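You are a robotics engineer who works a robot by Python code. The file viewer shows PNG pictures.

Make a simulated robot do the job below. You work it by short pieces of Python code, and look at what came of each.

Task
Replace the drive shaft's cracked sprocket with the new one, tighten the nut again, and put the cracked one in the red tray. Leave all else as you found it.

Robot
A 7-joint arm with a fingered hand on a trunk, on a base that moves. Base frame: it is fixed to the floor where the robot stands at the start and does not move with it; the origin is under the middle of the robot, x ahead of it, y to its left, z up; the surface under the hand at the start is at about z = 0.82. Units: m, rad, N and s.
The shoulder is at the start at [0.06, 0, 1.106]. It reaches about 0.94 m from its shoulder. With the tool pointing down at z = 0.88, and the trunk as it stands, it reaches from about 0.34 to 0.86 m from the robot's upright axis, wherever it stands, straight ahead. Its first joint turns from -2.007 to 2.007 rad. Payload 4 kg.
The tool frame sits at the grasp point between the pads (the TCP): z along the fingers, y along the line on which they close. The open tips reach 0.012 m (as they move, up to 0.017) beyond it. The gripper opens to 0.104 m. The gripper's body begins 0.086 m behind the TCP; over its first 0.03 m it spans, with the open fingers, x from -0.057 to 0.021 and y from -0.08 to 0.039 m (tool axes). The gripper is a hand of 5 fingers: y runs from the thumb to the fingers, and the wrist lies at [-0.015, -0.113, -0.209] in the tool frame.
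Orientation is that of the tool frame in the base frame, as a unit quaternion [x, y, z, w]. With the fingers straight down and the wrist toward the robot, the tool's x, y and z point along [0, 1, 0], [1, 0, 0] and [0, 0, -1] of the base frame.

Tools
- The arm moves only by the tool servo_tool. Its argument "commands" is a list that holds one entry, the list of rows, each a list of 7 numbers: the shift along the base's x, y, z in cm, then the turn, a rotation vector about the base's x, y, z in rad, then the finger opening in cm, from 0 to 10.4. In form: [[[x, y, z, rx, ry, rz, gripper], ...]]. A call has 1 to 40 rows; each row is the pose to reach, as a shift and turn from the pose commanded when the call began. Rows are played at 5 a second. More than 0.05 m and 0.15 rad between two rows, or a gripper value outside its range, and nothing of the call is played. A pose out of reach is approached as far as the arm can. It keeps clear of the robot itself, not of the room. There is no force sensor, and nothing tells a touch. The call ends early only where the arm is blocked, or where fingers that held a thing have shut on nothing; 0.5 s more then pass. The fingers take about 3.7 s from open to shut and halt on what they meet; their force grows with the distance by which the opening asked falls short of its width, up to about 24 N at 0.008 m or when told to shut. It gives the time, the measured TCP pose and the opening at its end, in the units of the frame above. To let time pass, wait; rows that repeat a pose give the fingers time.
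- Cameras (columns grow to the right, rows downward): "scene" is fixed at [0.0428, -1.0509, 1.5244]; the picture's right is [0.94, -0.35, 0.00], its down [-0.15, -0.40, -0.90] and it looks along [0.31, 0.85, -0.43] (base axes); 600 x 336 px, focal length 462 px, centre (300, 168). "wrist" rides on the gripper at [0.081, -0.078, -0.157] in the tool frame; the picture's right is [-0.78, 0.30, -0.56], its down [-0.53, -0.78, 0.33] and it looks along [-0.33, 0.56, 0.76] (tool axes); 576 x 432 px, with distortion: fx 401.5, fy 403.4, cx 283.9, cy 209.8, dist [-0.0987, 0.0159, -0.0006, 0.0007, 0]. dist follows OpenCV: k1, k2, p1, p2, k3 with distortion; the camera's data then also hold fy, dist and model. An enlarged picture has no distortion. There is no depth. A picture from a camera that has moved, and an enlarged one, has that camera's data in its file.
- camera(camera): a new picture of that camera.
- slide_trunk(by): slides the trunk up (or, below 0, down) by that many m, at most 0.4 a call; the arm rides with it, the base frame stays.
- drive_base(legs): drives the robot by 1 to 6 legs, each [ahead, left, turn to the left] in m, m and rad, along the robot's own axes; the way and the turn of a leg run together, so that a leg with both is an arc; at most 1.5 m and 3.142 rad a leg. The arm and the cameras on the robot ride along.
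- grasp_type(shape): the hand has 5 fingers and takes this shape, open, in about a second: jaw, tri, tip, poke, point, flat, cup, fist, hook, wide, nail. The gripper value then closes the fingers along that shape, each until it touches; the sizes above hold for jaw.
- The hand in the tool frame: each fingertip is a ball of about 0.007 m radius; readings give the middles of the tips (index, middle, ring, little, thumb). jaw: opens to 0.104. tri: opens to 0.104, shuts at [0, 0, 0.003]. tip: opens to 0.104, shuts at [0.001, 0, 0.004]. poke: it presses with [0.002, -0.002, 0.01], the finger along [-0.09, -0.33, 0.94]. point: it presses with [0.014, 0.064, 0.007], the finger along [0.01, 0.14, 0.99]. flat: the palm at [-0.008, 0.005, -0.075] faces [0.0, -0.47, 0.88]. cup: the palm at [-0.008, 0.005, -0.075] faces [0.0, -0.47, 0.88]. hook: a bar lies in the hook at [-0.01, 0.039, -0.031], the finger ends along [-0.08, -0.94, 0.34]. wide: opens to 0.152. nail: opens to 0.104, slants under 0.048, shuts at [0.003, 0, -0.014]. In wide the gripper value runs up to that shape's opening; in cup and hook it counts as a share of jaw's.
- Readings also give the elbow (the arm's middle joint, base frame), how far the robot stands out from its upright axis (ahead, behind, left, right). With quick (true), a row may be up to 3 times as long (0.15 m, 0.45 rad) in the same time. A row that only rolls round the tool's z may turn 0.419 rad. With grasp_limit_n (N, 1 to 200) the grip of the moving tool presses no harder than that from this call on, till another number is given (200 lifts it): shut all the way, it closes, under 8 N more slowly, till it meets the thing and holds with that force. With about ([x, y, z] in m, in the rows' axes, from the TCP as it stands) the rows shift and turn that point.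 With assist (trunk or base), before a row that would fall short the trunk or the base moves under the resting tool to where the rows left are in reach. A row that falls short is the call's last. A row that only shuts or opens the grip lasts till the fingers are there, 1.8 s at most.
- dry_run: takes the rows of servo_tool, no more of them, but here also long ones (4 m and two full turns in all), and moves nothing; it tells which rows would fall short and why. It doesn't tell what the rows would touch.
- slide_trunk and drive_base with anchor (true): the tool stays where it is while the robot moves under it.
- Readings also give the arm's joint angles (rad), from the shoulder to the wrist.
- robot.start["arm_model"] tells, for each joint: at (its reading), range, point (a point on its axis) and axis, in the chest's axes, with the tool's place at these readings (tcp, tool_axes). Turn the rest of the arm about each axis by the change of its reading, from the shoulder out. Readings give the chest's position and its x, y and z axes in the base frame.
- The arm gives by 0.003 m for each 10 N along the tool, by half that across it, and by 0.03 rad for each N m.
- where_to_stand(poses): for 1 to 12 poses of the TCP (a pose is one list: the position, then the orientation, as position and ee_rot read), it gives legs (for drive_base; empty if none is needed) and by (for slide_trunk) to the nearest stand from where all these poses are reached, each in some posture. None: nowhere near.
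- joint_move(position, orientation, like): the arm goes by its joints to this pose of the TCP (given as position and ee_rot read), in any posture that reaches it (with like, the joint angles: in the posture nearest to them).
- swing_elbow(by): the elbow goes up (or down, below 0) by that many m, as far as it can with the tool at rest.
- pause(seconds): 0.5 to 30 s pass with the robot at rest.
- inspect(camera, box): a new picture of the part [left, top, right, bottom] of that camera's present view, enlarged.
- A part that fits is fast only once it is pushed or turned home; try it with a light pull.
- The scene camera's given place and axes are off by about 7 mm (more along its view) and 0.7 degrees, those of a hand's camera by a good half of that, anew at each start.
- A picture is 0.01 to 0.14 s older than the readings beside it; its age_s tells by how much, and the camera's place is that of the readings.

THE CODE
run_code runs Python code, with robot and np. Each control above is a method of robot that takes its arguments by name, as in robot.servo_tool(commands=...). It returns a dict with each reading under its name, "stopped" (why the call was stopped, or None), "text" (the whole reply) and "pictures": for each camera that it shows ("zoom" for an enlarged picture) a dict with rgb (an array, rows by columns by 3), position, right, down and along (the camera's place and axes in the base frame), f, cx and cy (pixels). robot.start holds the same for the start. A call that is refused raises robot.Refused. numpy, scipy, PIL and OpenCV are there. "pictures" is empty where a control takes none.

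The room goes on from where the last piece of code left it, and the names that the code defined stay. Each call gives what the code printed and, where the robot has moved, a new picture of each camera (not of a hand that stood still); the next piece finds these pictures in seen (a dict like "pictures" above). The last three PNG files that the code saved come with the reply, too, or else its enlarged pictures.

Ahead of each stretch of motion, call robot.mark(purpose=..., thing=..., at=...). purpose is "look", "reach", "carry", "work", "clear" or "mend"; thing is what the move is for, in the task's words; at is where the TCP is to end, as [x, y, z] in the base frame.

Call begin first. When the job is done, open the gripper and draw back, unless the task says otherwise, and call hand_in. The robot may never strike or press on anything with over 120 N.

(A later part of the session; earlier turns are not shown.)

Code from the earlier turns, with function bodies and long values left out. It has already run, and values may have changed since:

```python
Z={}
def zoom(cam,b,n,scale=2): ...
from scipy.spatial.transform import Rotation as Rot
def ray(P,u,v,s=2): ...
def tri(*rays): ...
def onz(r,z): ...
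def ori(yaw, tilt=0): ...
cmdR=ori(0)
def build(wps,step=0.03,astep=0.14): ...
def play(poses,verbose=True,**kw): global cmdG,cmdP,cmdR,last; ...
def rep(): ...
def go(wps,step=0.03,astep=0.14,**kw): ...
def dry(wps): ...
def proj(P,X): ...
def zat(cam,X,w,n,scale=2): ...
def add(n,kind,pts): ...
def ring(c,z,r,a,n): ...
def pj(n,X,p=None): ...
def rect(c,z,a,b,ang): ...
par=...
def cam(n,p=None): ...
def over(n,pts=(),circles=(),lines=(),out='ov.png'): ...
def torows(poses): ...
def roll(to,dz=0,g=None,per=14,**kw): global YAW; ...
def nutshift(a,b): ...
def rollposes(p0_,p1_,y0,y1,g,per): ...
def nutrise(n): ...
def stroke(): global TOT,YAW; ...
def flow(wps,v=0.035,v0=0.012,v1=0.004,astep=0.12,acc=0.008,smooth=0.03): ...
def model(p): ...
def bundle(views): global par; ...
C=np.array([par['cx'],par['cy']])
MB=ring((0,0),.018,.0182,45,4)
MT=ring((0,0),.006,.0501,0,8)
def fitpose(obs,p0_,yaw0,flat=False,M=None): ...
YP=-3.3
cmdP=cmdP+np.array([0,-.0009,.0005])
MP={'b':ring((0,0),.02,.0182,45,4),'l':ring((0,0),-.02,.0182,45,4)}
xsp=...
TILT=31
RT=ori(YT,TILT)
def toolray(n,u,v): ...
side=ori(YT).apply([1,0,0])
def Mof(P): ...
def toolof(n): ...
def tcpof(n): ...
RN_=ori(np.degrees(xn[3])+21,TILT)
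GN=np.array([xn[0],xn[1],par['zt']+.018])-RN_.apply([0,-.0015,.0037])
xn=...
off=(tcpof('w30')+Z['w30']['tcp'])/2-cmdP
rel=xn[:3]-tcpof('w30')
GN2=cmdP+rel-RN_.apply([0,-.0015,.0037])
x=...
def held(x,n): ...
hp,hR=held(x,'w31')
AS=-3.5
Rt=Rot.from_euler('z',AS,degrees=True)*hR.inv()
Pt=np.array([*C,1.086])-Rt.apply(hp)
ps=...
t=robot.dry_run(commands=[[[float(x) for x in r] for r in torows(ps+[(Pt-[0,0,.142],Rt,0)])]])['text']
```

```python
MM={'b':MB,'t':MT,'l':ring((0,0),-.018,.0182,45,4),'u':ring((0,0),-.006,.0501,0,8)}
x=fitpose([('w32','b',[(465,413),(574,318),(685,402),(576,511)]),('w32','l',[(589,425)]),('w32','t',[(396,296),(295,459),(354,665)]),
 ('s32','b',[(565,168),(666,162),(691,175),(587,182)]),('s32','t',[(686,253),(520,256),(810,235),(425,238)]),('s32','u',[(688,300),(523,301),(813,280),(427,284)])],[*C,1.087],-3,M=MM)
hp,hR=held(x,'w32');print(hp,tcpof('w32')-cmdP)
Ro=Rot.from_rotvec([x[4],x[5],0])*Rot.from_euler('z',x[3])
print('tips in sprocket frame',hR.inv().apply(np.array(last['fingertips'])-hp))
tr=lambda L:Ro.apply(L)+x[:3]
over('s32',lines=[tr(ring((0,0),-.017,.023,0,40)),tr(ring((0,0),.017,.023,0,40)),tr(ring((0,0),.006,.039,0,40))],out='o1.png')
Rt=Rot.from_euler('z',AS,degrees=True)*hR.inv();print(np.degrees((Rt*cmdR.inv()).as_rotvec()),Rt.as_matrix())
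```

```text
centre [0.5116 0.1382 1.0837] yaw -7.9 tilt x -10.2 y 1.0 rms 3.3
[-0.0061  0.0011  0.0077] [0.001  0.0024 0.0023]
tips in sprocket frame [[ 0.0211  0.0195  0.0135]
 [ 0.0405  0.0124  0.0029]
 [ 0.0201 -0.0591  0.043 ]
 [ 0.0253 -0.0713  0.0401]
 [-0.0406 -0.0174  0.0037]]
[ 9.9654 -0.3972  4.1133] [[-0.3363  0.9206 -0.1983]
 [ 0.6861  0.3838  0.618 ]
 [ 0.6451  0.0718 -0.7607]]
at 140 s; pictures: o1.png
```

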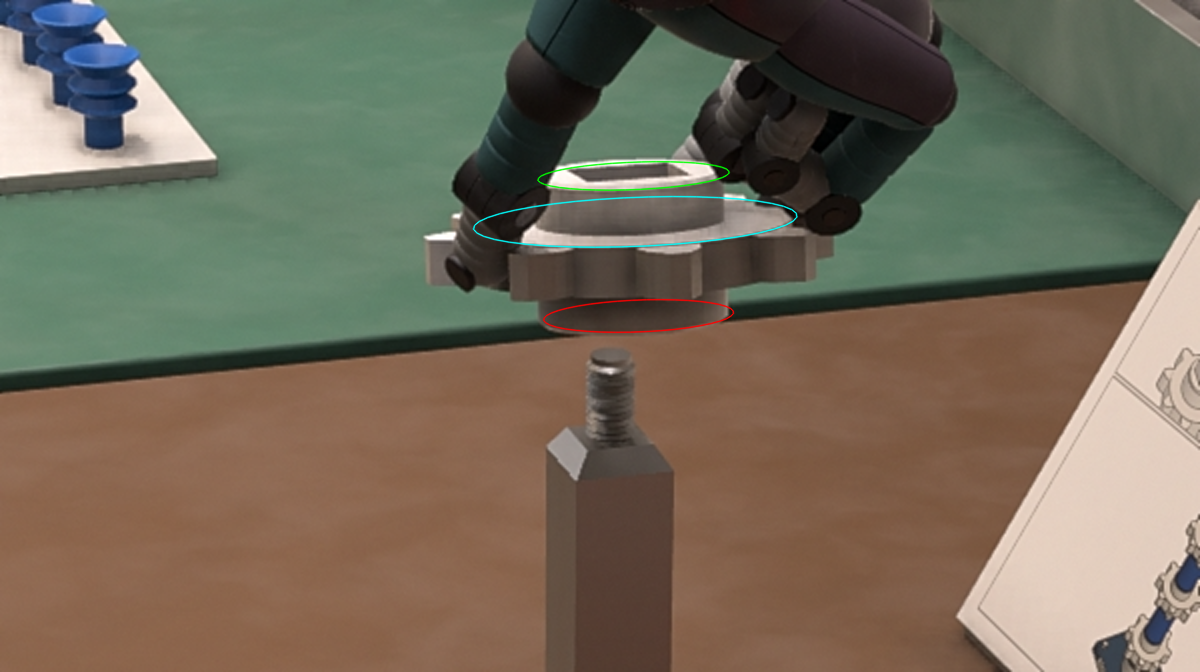

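```python
cen=x[:3]-[.0008,0,0]
hpc=cmdR.inv().apply(cen-cmdP)
Rt=Rot.from_euler('z',AS,degrees=True)*Ro.inv()*cmdR
P1=np.array([*C,1.081])-Rt.apply(hpc)
ps=build([(P1,Rt,None),(P1-[0,0,.022],None,None,.006)],astep=.05)
t=robot.dry_run(commands=[[[float(v) for v in r] for r in torows(ps+[(P1-[0,0,.137],Rt,0)])]])['text'];print(t)
if t.startswith('every'):
    play(ps)
    zat('scene',[*C,1.05],100,'s33');zat('wrist',[*C,1.06],340,'w33')
```

```text
every row is in reach
fingertips at the last pose, as now bent (base frame): [[0.528, 0.156, 0.956], [0.548, 0.148, 0.944], [0.522, 0.076, 0.985], [0.527, 0.065, 0.981], [0.465, 0.122, 0.945]]
t 142.2 pos [0.5041, 0.1349, 1.0683] err mm [ 0.1 -0.2  2.3] rot err deg [-0.17  0.32  0.24] w 0.0669
 tips [[0.0076, 0.0295, 0.0043], [-0.0097, 0.0438, 0.0042], [-0.0252, -0.0038, -0.0655], [-0.0371, -0.0047, -0.0718], [-0.0005, -0.0434, 0.0026]]
 q [0.25, 0.36, 0.147, 1.918, 1.232, 0.901, -1.145] trunk [-0.686, 0.304]
at 142 s; pictures: scene, wrist, s33.png, w33.png
```

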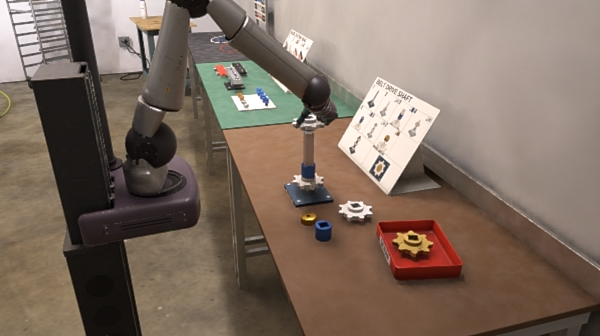

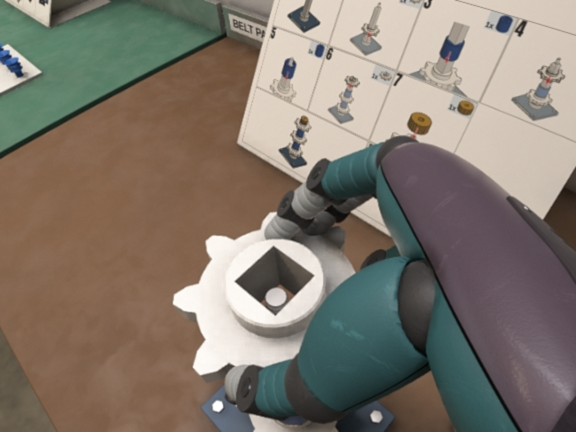

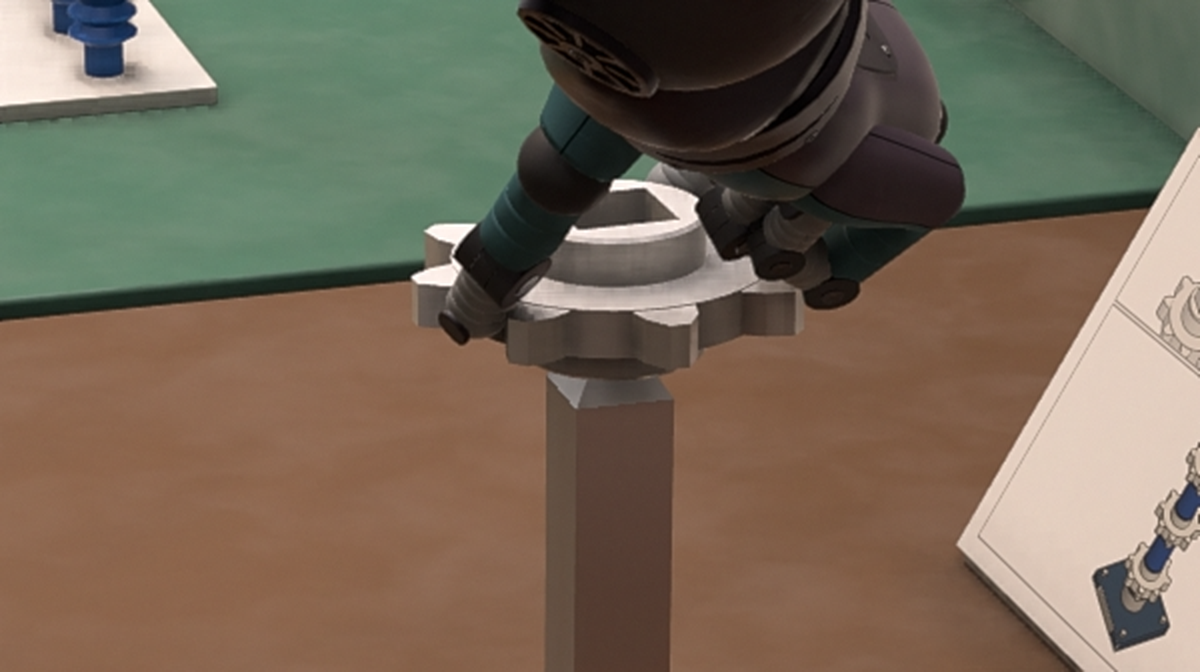

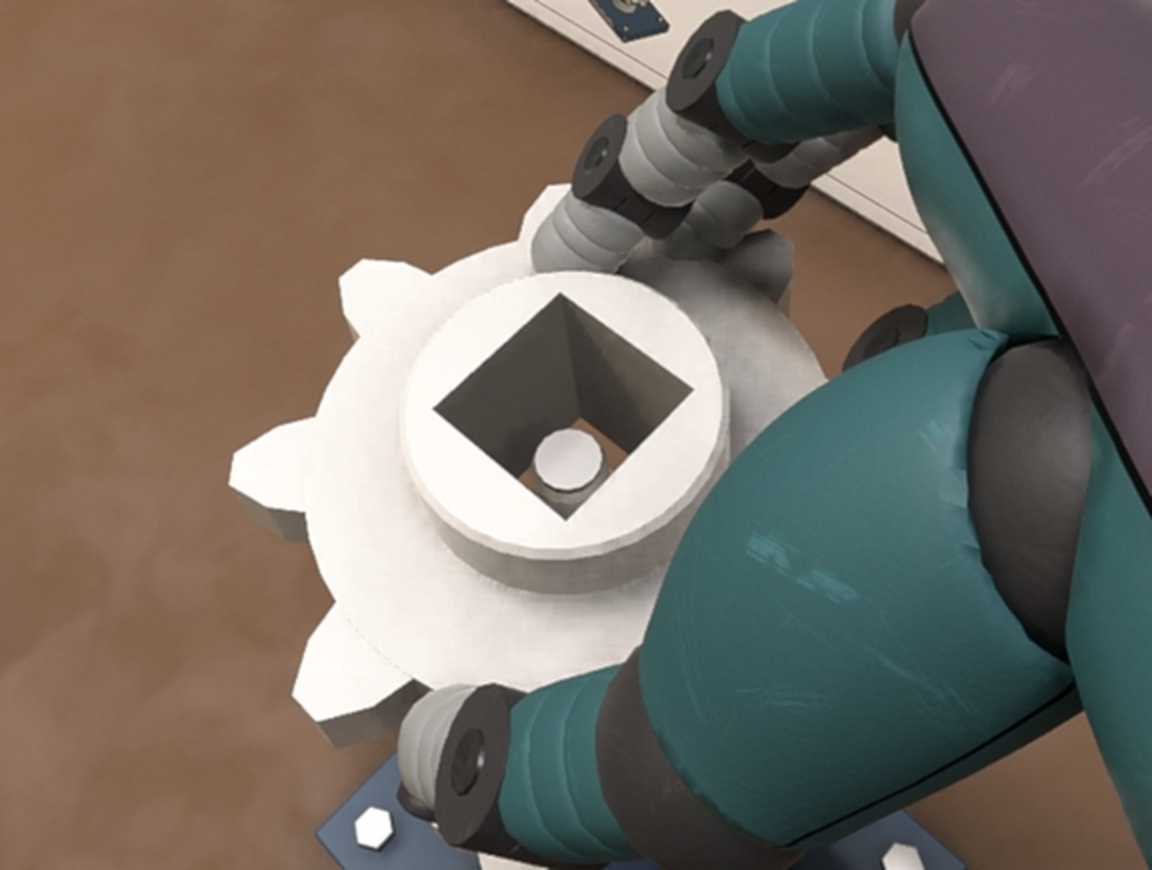

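```python
ow=[('w33','b',[(432,409),(560,292),(694,390),(566,521)]),('w33','l',[(581,418)]),('w33','t',[(351,268),(231,469),(305,708),(781,235)])]
os_=[('s33','b',[(644,188),(679,218),(577,228)]),('s33','t',[(686,324),(517,322),(800,289),(412,279)]),('s33','u',[(686,368),(517,365),(800,332),(412,323)])]
x=fitpose(ow+os_,[*C,1.06],-3,M=MM)
xw=fitpose(ow,[*C,1.06],-3,M=MM)
st=onz(ray(cam('w33'),568,459),1.0565);print('stud by wrist',st,C)
print([onz(ray(cam('w33'),*uv),par['zb'])-model(par)['bo'][i] for uv,i in(((373,828),1),((903,865),2))])
```

```text
centre [0.5053 0.1347 1.0586] yaw -2.4 tilt x -0.9 y -0.3 rms 2.8
centre [0.5061 0.1353 1.0572] yaw -2.1 tilt x -0.7 y -0.3 rms 0.6
stud by wrist [0.5062 0.1368 1.0565] [0.5055 0.1381]
[array([ 0.0007, -0.001 ,  0.    ]), array([ 0.0942, -0.0069,  0.    ])]
at 142 s; pictures: none, as the robot has not moved
```

```python
dR=Rot.from_euler('z',-1.2,degrees=True)*Rot.from_rotvec(np.radians([.8,.3,0]))
Rt=dR*cmdR
P2=cmdP+[0.0001,.0021,0]
ps=build([(P2-[0,0,.003],Rt,None),(P2-[0,0,.021],None,None,.003),(P2-[0,0,.041],None,None,.005)])
play(ps)
zat('scene',[*C,1.02],100,'s34');zat('wrist',[*C,1.03],380,'w34')
```

```text
t 144.9 pos [0.5049, 0.1382, 1.0256] err mm [0.8 1.  0.6] rot err deg [-0.03  0.4   0.05] w 0.0668
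 tips [[0.0076, 0.0295, 0.0043], [-0.0097, 0.0438, 0.0042], [-0.0252, -0.0038, -0.0655], [-0.0371, -0.0047, -0.0718], [-0.0005, -0.0434, 0.0026]]
 q [0.264, 0.445, 0.168, 1.96, 1.337, 0.845, -1.29] trunk [-0.686, 0.304]
at 145 s; pictures: scene, wrist, s34.png, w34.png
```

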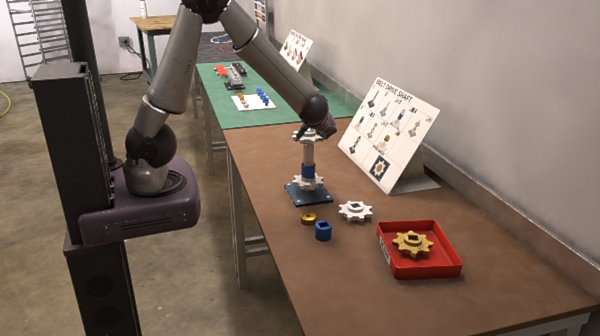

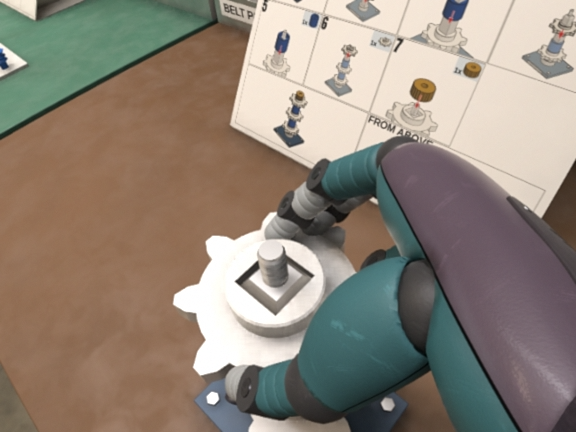

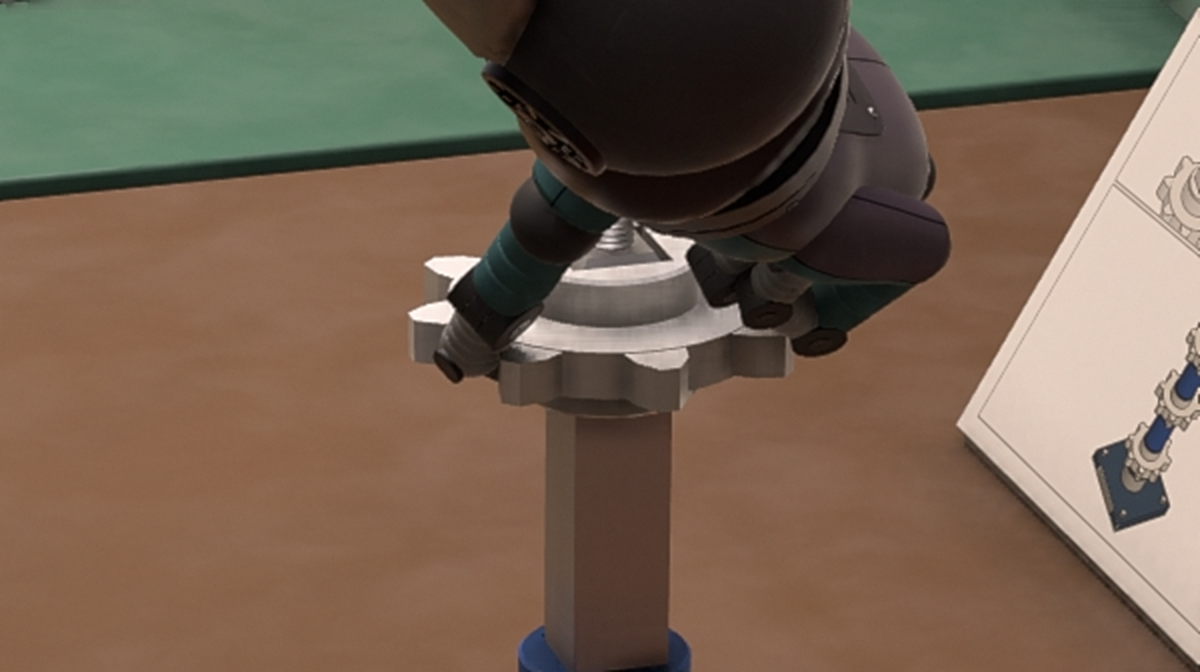

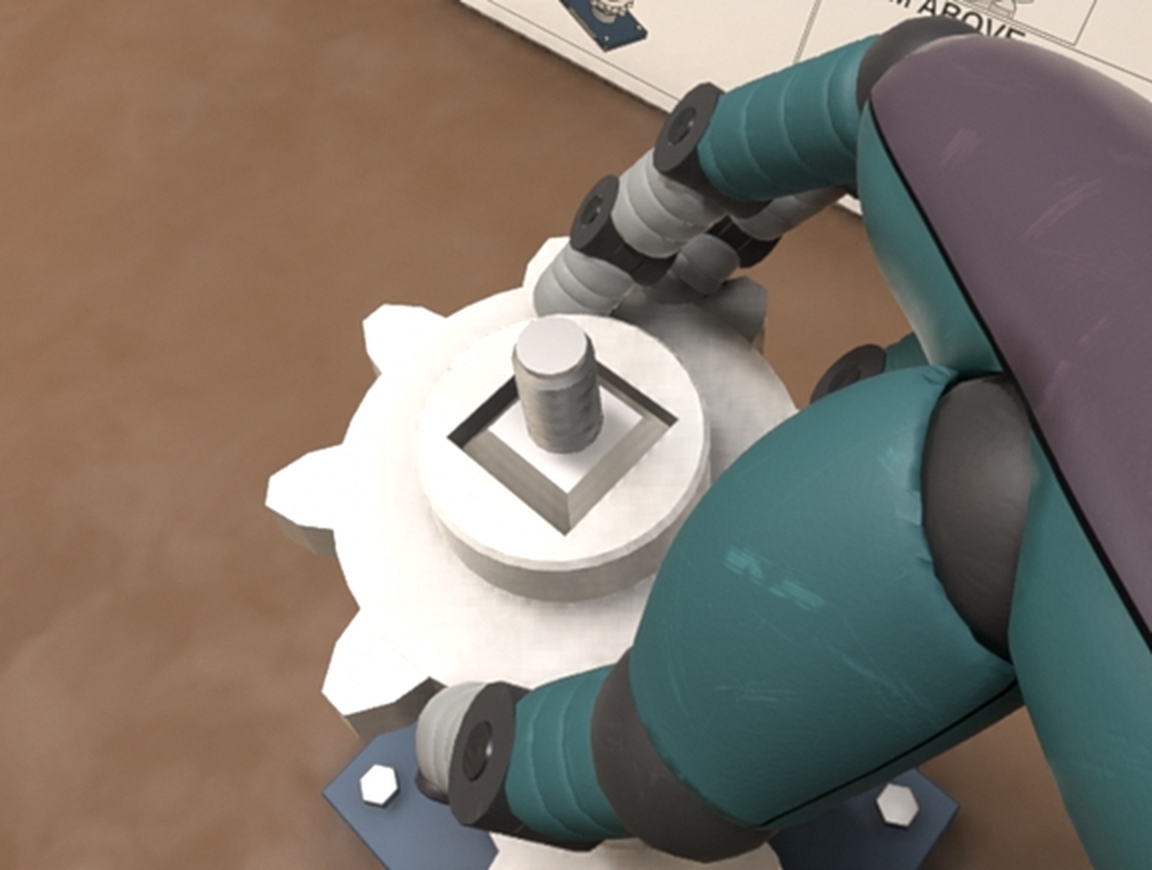

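```python
P3=cmdP.copy()
go([(P3-[0,0,.063],None,None,.009),(P3-[0,0,.0742],None,None,.003)])
zat('scene',[*C,.96],100,'s35');zat('wrist',[*C,.97],460,'w35')
over('s35',pts=[ring(C,par['z2'],.0501,-3.3,8)],lines=[ring(C,par['z2'],.039,0,60)],out='s35.png')
```

```text
t 147.5 pos [0.5039, 0.1366, 0.9535] err mm [-0.2 -0.6  2.7] rot err deg [ 0.13 -0.07  0.2 ] w 0.0646
 tips [[0.0076, 0.0295, 0.0043], [-0.0097, 0.0438, 0.0042], [-0.0252, -0.0038, -0.0655], [-0.0371, -0.0047, -0.0718], [0.0002, -0.0428, 0.0024]]
 q [0.267, 0.63, 0.171, 1.972, 1.485, 0.803, -1.552] trunk [-0.686, 0.304]
at 148 s; pictures: scene, wrist, w35.png, s35.png
```

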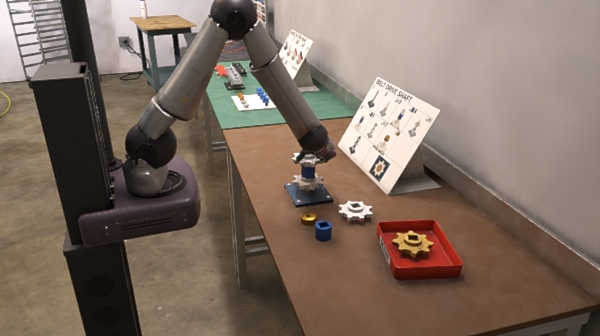

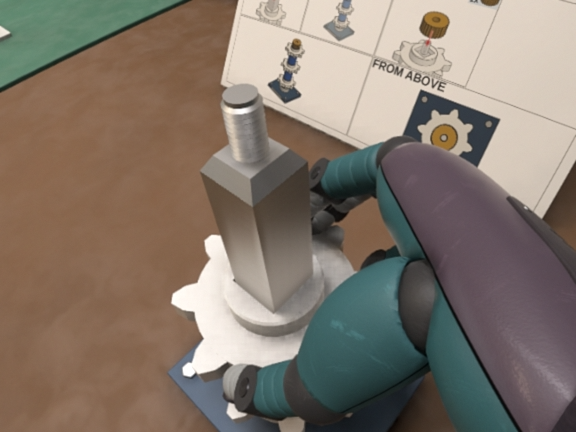

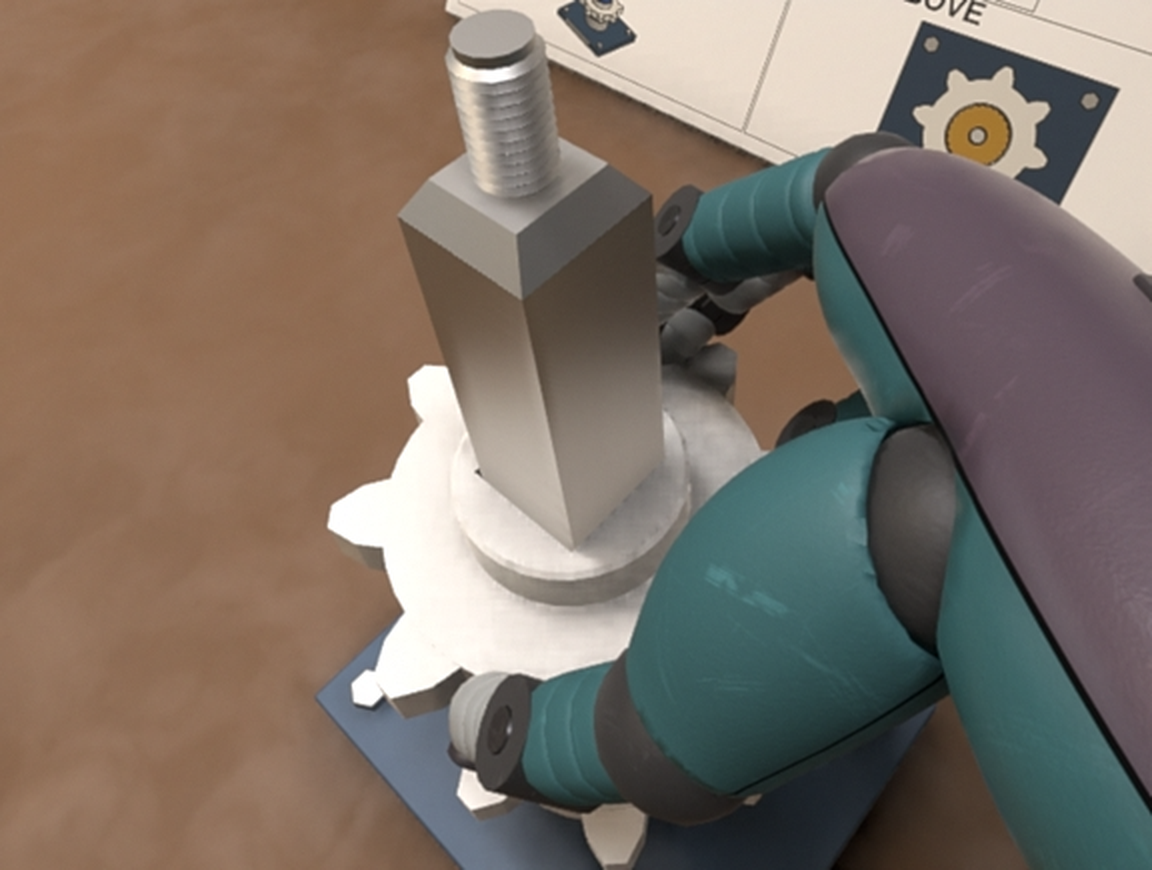

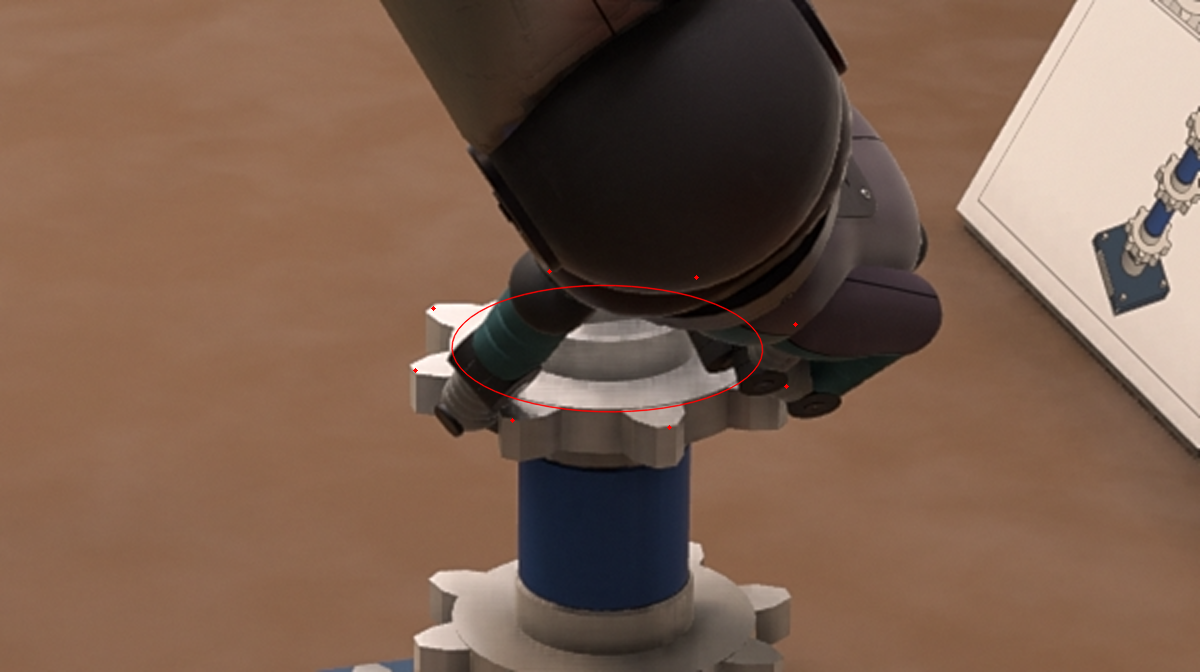

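```python
robot.mark(purpose='clear',thing='new sprocket',at=[.53,.06,1.0])
p=cmdP+[0,0,.0015]
play([(p,cmdR,0),(p,cmdR,9.6)],verbose=False)
GS=np.array([xsp[0]+.001,xsp[1]-.0005,par['zt']+.0325])
robot.mark(purpose='reach',thing='spacer',at=[float(v) for v in GS])
ps=flow([(p+[0,0,.035],None,None),(p+[0,0,.045]-side*.075,None,8.5),([*GS[:2],.94],ori(YP),6.4),([*GS[:2],.885],None,6.2)],v0=.008,v1=0.008,smooth=.015)
t=robot.dry_run(commands=[[[float(v) for v in r] for r in torows(ps+[(GS,ori(YP),6)])]])['text'];print(t)
if t.startswith('every'):
    play(ps)
    zat('scene',GS,100,'s36');zat('wrist',GS,300,'w36')
```

```text
every row is in reach
fingertips at the last pose, as now bent (base frame): [[0.516, -0.092, 0.85], [0.515, -0.108, 0.851], [0.452, -0.122, 0.911], [0.452, -0.134, 0.917], [0.405, -0.094, 0.851]]
t 153.2 pos [0.4587, -0.0984, 0.8857] err mm [-1.5 -0.2  0.7] rot err deg [0.09 0.24 0.06] w 0.063
 tips [[0.008, 0.0386, 0.0043], [-0.0092, 0.0382, 0.0035], [-0.025, -0.0074, -0.055], [-0.0369, -0.0074, -0.0609], [0.001, -0.039, 0.0028]]
 q [0.173, 0.492, -0.213, 2.243, 2.25, 0.342, -2.464] trunk [-0.686, 0.304]
at 153 s; pictures: scene, wrist, s36.png, w36.png
```

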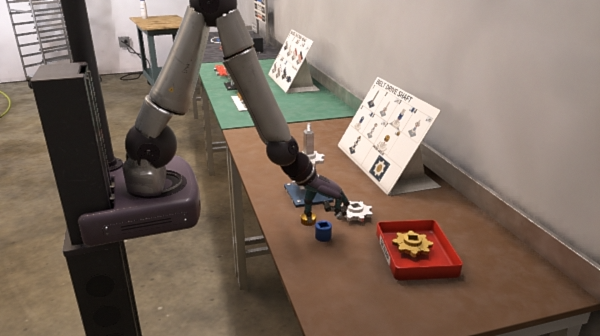

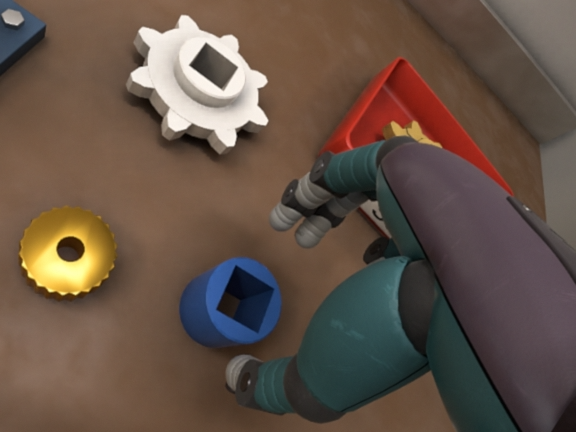

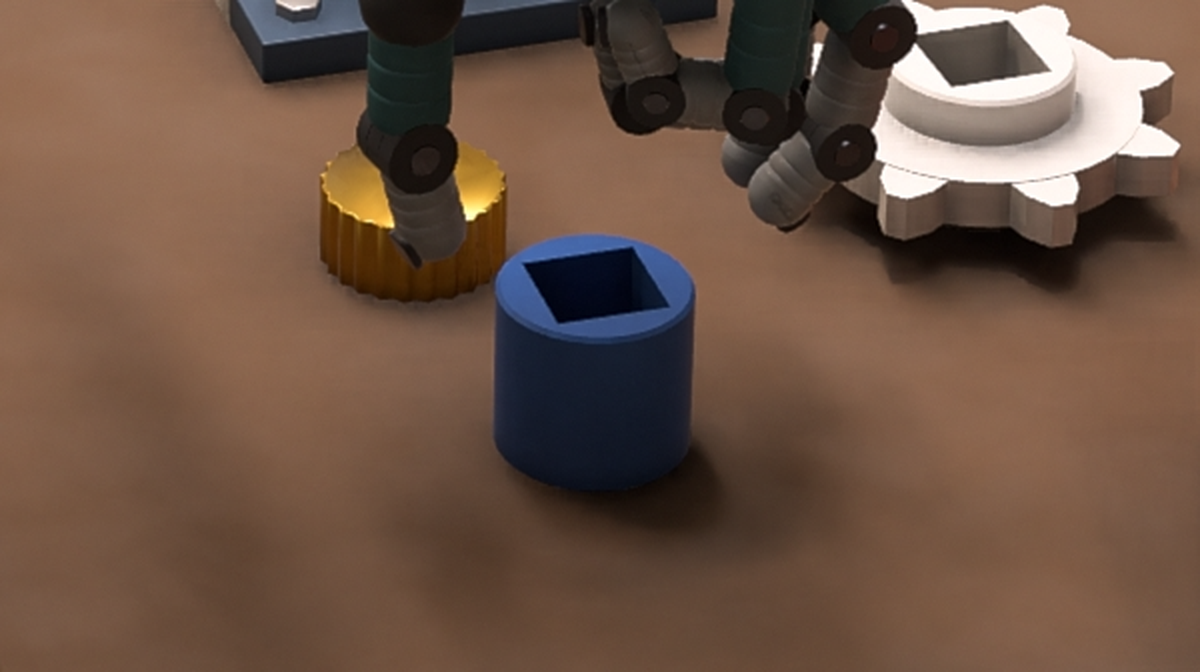

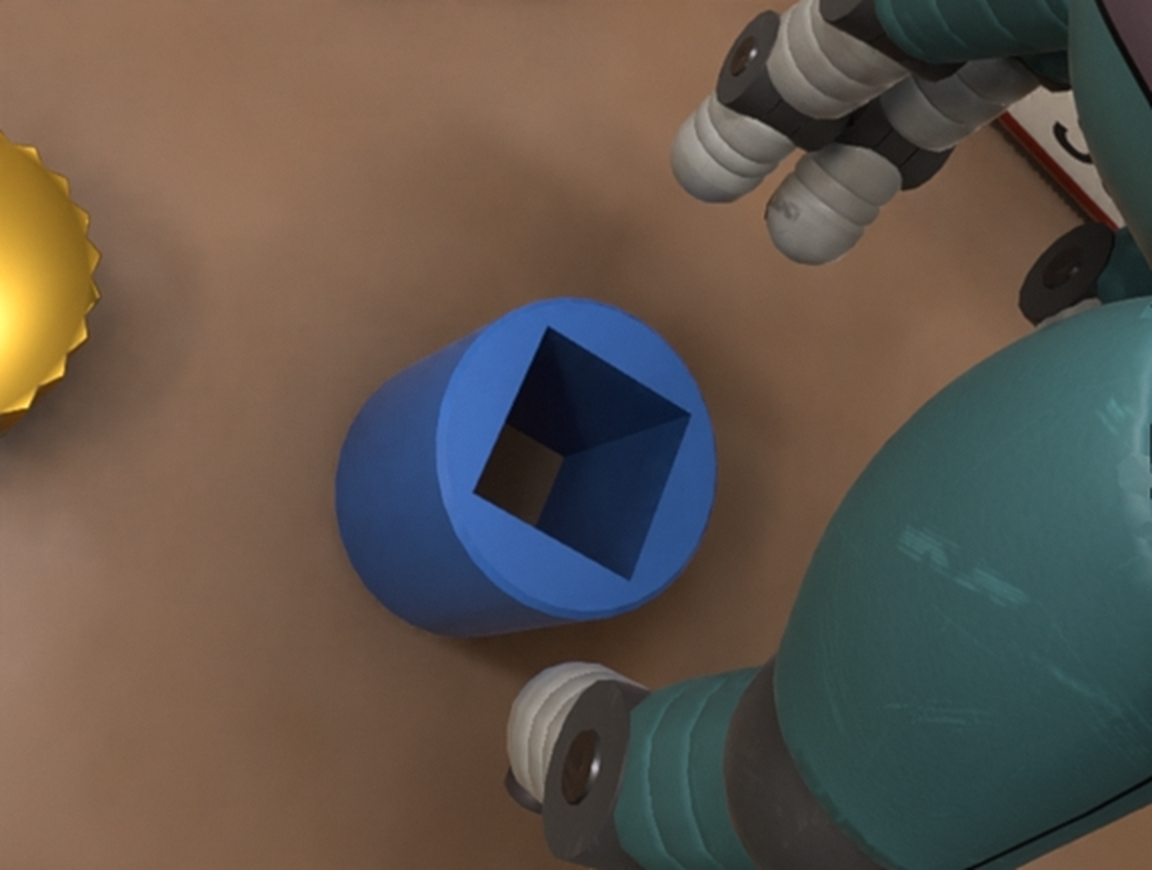

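```python
x=fitpose([('w36','b',[(548,325),(691,414),(630,581),(473,491)]),('w36','l',[(565,456)])],xsp[:3],-4,flat=True,M=MP)
rel=x[:3]-tcpof('w36');GS2=cmdP+rel-cmdR.apply([0,-.001,.013]);print(GS2,GS)
GS2[2]=GS[2]
play(build([(GS2,None,5.6,0.008)])+[(GS2,cmdR,0)],grasp_limit_n=15)
zat('wrist',GS,300,'w37')
```

```text
centre [ 0.459  -0.0993  0.8403] yaw -4.3 tilt x -0.0 y -0.0 rms 0.7
[ 0.4617 -0.0975  0.8524] [ 0.4602 -0.0982  0.8538]
t 155.9 pos [0.461, -0.0978, 0.8545] err mm [-0.7 -0.3  0.7] rot err deg [0.09 0.24 0.06] w 0.034
 tips [[0.0101, 0.0227, 0.0036], [-0.0088, 0.0247, 0.0044], [-0.0251, -0.0067, -0.0604], [-0.0364, -0.0078, -0.0668], [-0.0006, -0.0286, 0.0022]]
 q [0.096, 0.613, -0.286, 2.231, 2.386, 0.442, -2.559] trunk [-0.686, 0.304]
at 156 s; pictures: scene, wrist, w37.png
```

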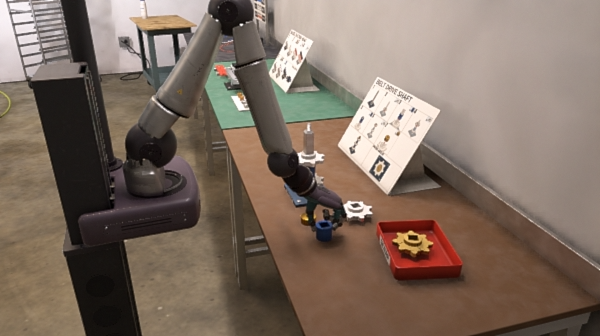

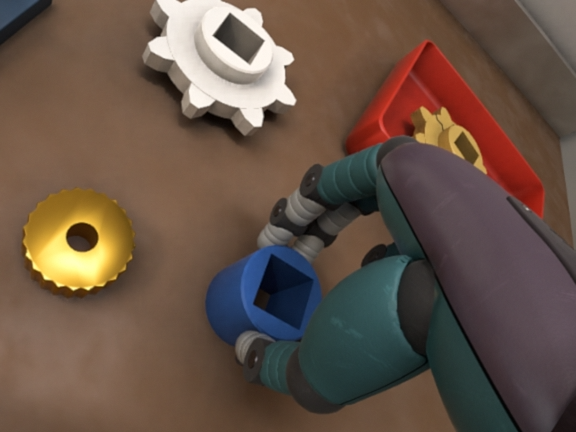

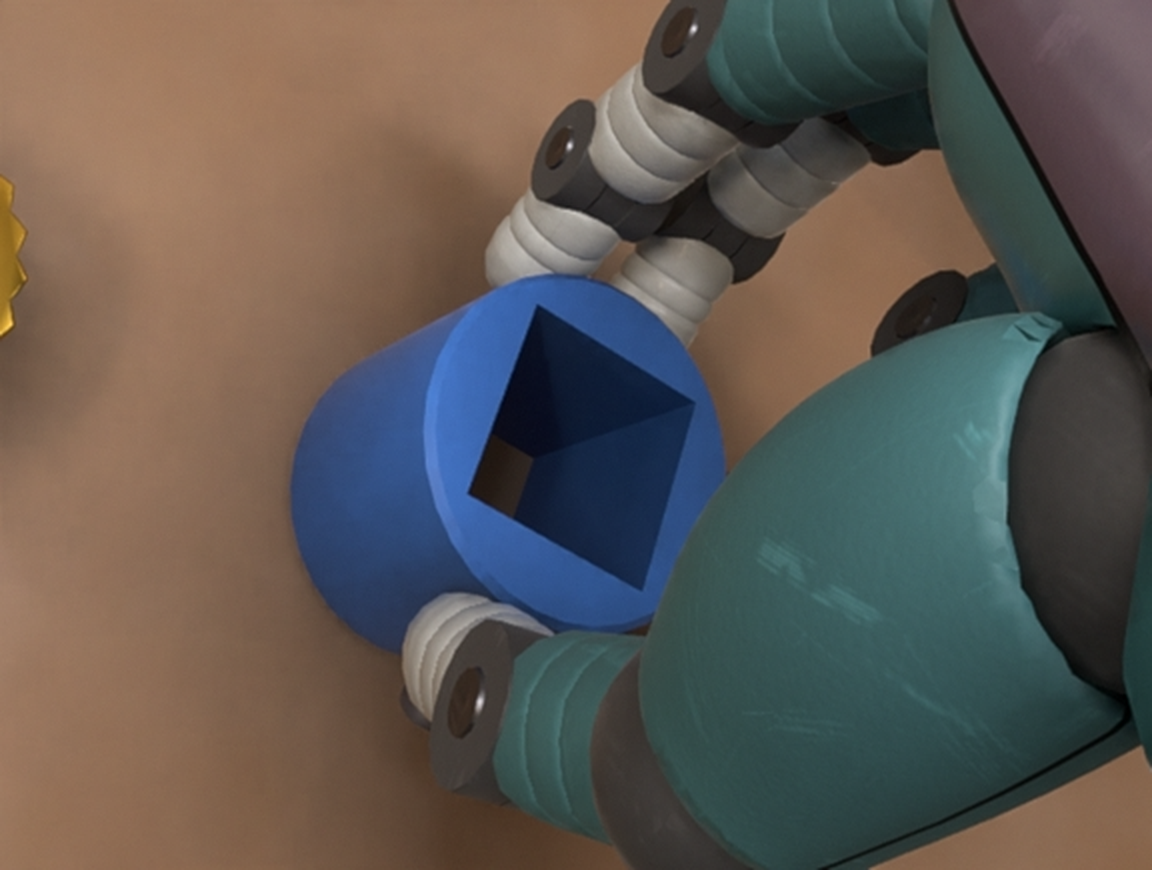

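```python
x=fitpose([('w37','b',[(537,304),(695,403),(643,590),(468,493)]),('w37','l',[(534,459)])],xsp[:3],-4,flat=True,M=MP)
hp,hR=held(x,'w37');print(hp)
Rt=Rot.from_euler('z',AS-np.degrees(x[3]),degrees=True)*cmdR
Pt=np.array([*C,1.086])-Rt.apply(hp)
robot.mark(purpose='carry',thing='spacer',at=[float(Pt[0]),float(Pt[1]),.995])
ps=flow([(cmdP+[0,0,.06],None,None),([.485,.02,1.11],None,None),(Pt+[0,0,.015],Rt,None),(Pt,None,None)],v=.03,v0=.008,v1=0.005,smooth=.025)
t=robot.dry_run(commands=[[[float(v) for v in r] for r in torows(ps+[(Pt-[0,0,.104],Rt,0)])]])['text'];print(t)
if t.startswith('every'):
    play(ps)
    zat('scene',[*C,1.07],100,'s38');zat('wrist',[*C,1.09],300,'w38')
```

```text
centre [ 0.4605 -0.0995  0.84  ] yaw -3.1 tilt x -0.0 y 0.0 rms 1.4
[-0.0022  0.0002  0.0143]
every row is in reach
fingertips at the last pose, as now bent (base frame): [[0.53, 0.15, 0.992], [0.529, 0.131, 0.992], [0.497, 0.117, 1.057], [0.496, 0.106, 1.063], [0.478, 0.143, 0.993]]
t 161.0 pos [0.505, 0.1406, 1.1] err mm [-0.5  0.3 -0.3] rot err deg [-0.24  0.09  0.15] w 0.0348
 tips [[0.0086, 0.0229, 0.0041], [-0.0092, 0.0241, 0.0039], [-0.0251, -0.0037, -0.0654], [-0.0373, -0.006, -0.0718], [-0.0006, -0.0286, 0.0022]]
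 q [-0.71, 0.113, -0.353, 1.887, -0.401, 0.59, 0.707] trunk [-0.686, 0.304]
at 161 s; pictures: scene, wrist, s38.png, w38.png
```

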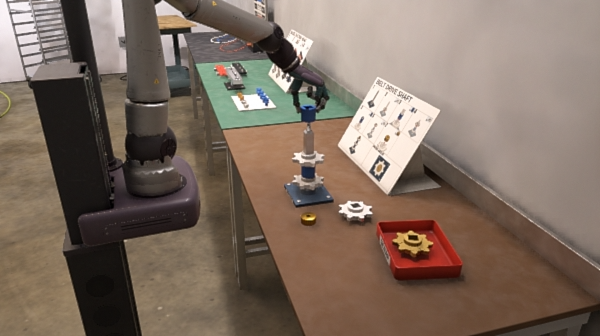

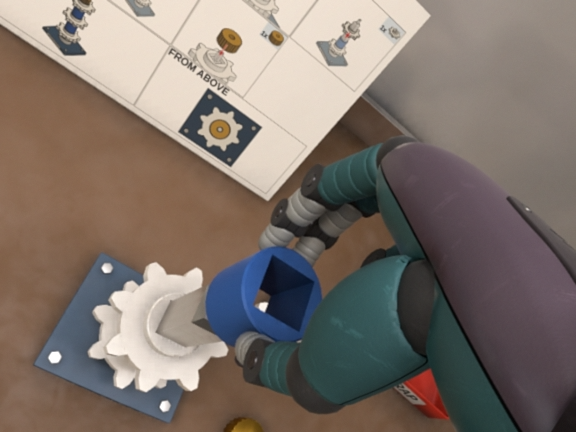

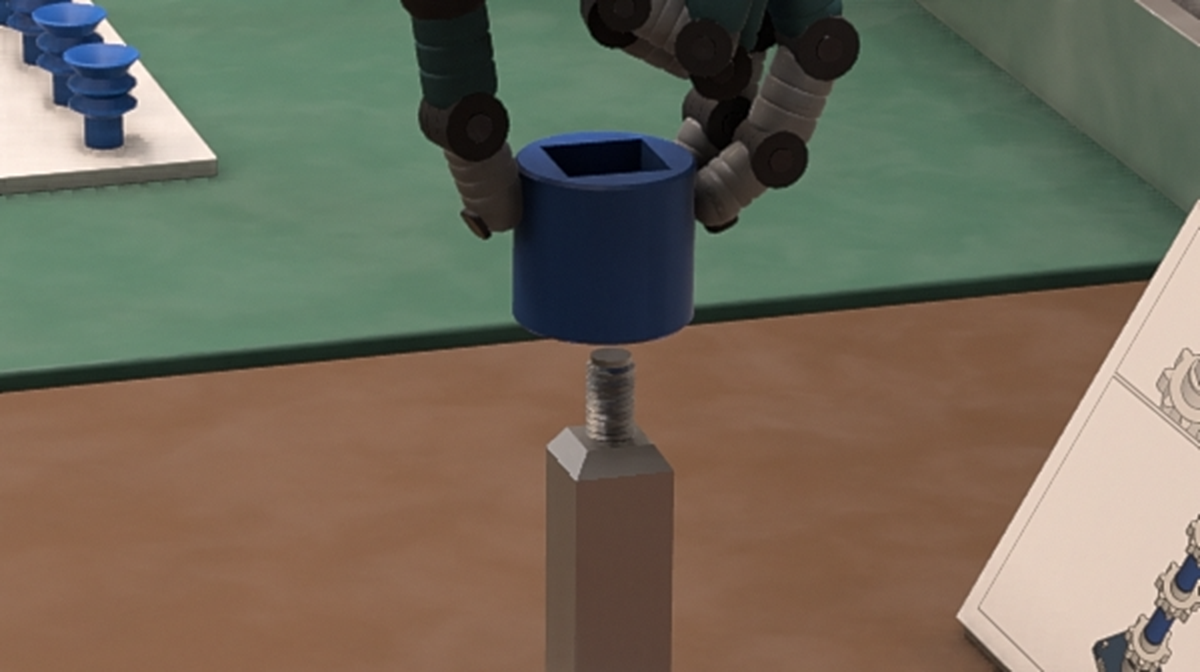

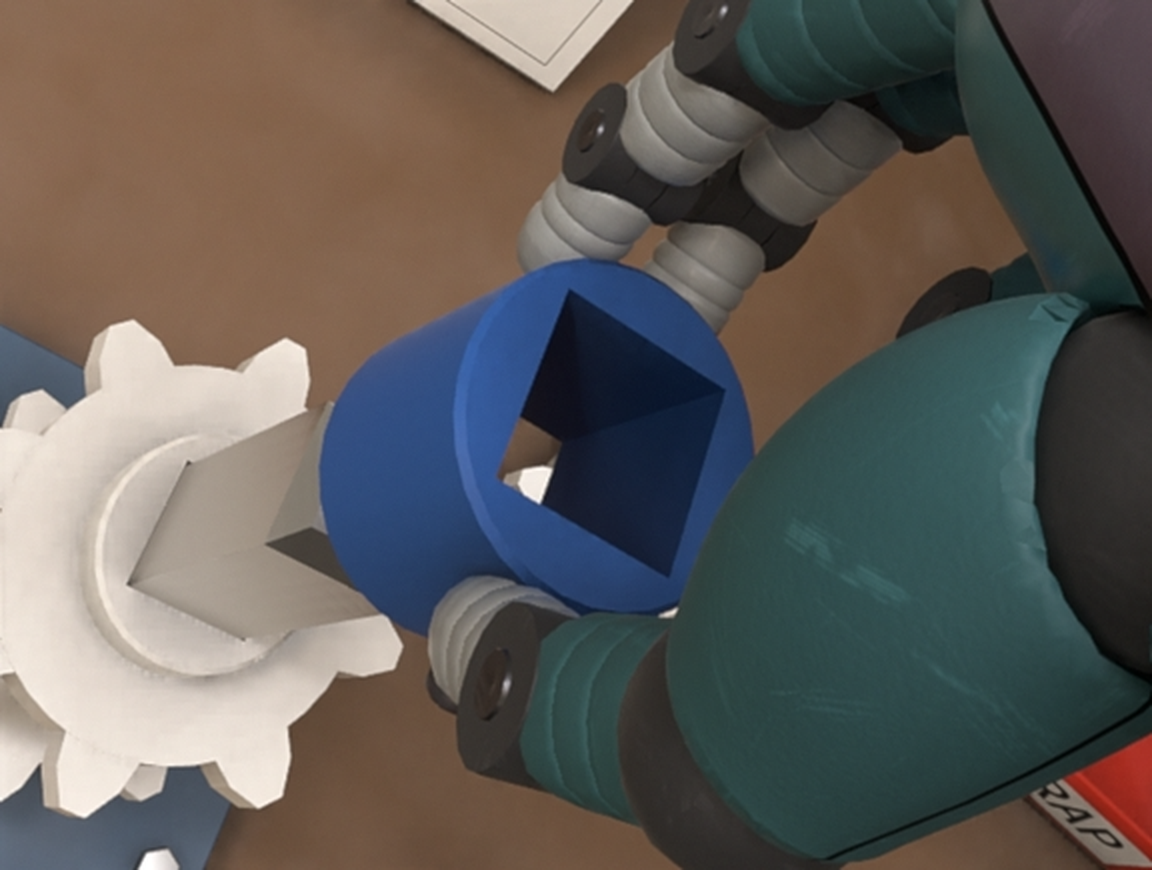

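```python
x=fitpose([('w38','b',[(569,288),(725,390),(669,577),(499,479)]),('w38','l',[(562,442)]),('s38','b',[(539,147),(641,139),(671,169),(569,177)])],[*C,1.086],-3,M=MP)
print('shaft corner by wrist',onz(ray(cam('w38'),265,543),1.0295)[:2]-C, ring((0,0),0,.0125*2**.5,135+AS,1))
Ro=Rot.from_rotvec([x[4],x[5],0])*Rot.from_euler('z',x[3])
hpc=cmdR.inv().apply(x[:3]-cmdP)
Rt=Rot.from_euler('z',AS,degrees=True)*Ro.inv()*cmdR
PS=lambda z:np.array([*C,z])-Rt.apply(hpc)
print(PS(1.086)-cmdP)
if np.linalg.norm(PS(1.086)-cmdP)<.005:
    go([(PS(1.06),Rt,None,.007),(PS(1.042),None,None,.003),(PS(1.027),None,None,.005)])
    zat('scene',[*C,1.02],100,'s39');zat('wrist',[*C,1.04],300,'w39')
```

```text
centre [0.5046 0.1391 1.0866] yaw -4.1 tilt x -0.1 y 0.2 rms 2.3
shaft corner by wrist [-0.0102  0.0124] [[-0.0117  0.0132  0.    ]]
[ 0.0009 -0.001  -0.0006]
t 164.1 pos [0.5082, 0.1419, 1.0412] err mm [1.8 2.6 0.5] rot err deg [-0.01 -0.17 -0.04] w 0.0348
 tips [[0.0086, 0.0229, 0.0041], [-0.0092, 0.0241, 0.0039], [-0.0251, -0.0037, -0.0654], [-0.0373, -0.006, -0.0718], [-0.0006, -0.0286, 0.0022]]
 q [-0.717, 0.208, -0.377, 1.983, -0.468, 0.4, 0.808] trunk [-0.686, 0.304]
at 164 s; pictures: scene, wrist, s39.png, w39.png
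```

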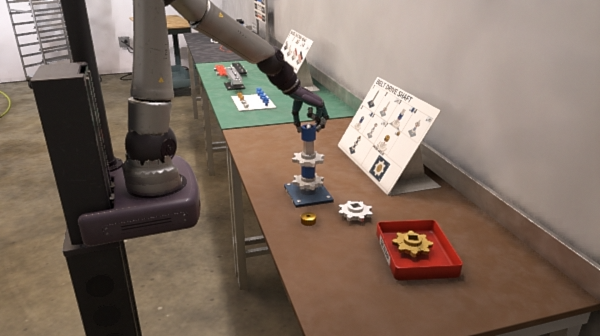

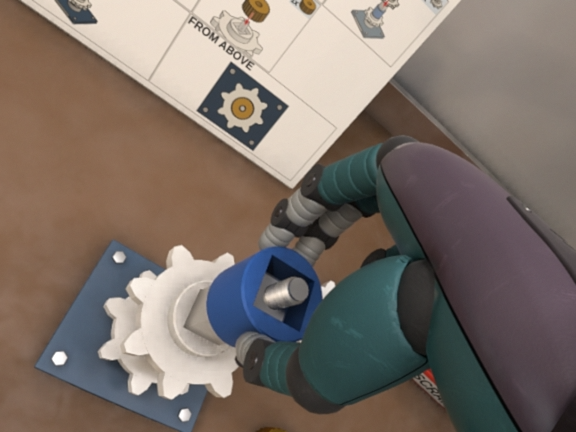

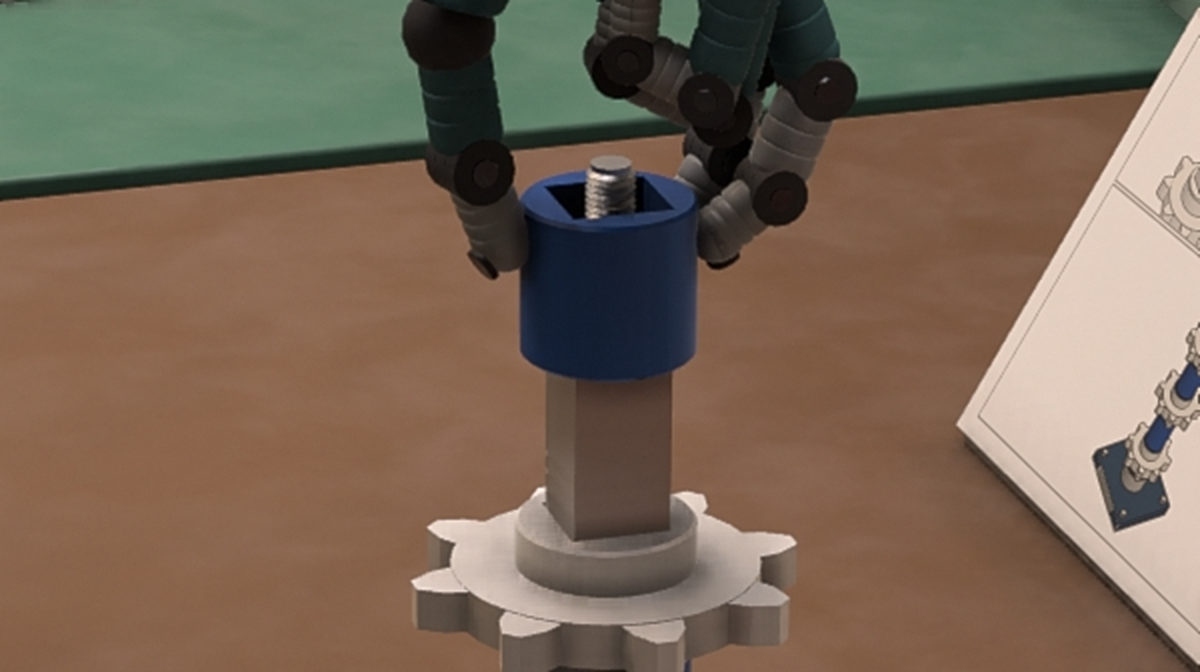

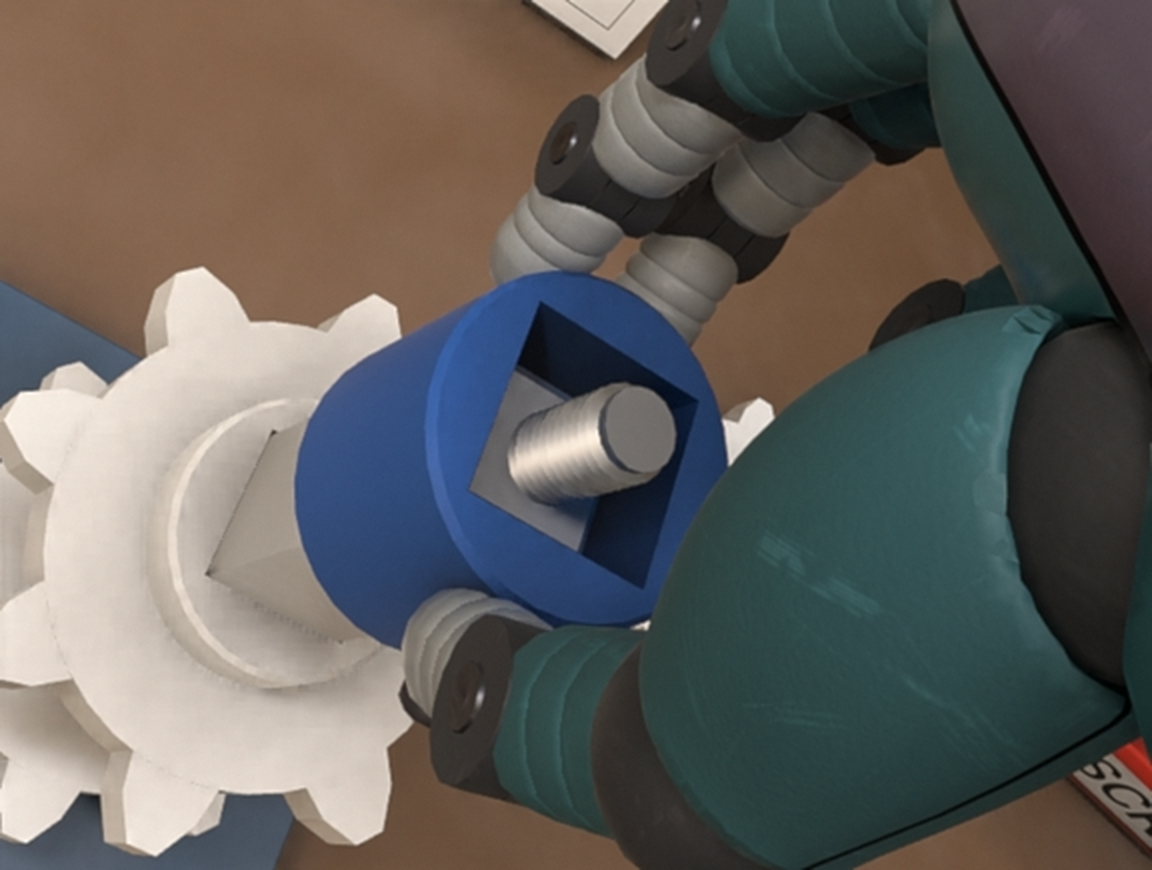

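```python
o=np.array([.0003,.001,0])
go([(PS(.991)+o,None,None,.009),(PS(.981)+o,None,None,.0035)])
zat('scene',[*C,1.02],100,'s40')
over('s40',lines=[ring(C,par['z2']+.052,.022,0,60),ring(C,par['z2']+.012,.022,0,60)],out='s40.png')
x3=fitpose([('w22s','b',[(428,204),(528,69),(727,238),(644,378)]),('w22s','t',[(70,262),(333,598),(688,721),(895,592),(884,331),(688,64)]),('s19t','b',[(753,191),(853,176),(896,227),(795,242)])],[.587,-.03,.8393],-3,flat=True)
xnut=tri(ray(cam('w22n'),479,491),ray(cam('s19t'),257,336));print(xnut)
```

```text
t 166.0 pos [0.508, 0.1418, 0.9955] err mm [1.3 1.5 0.8] rot err deg [ 0.07 -0.09 -0.04] w 0.0345
 tips [[0.0086, 0.0229, 0.0041], [-0.0092, 0.0241, 0.0039], [-0.0251, -0.0037, -0.0654], [-0.0373, -0.006, -0.0718], [-0.0006, -0.0286, 0.0022]]
 q [-0.756, 0.311, -0.431, 2.03, -0.527, 0.262, 0.909] trunk [-0.686, 0.304]
centre [ 0.5866 -0.0282  0.8376] yaw -2.7 tilt x 0.0 y 0.0 rms 2.0
(array([ 0.4489, -0.0125,  0.8405]), [np.float64(0.00016362540164200788), np.float64(0.000163625401641841)])
at 166 s; pictures: scene, wrist, s40.png
```

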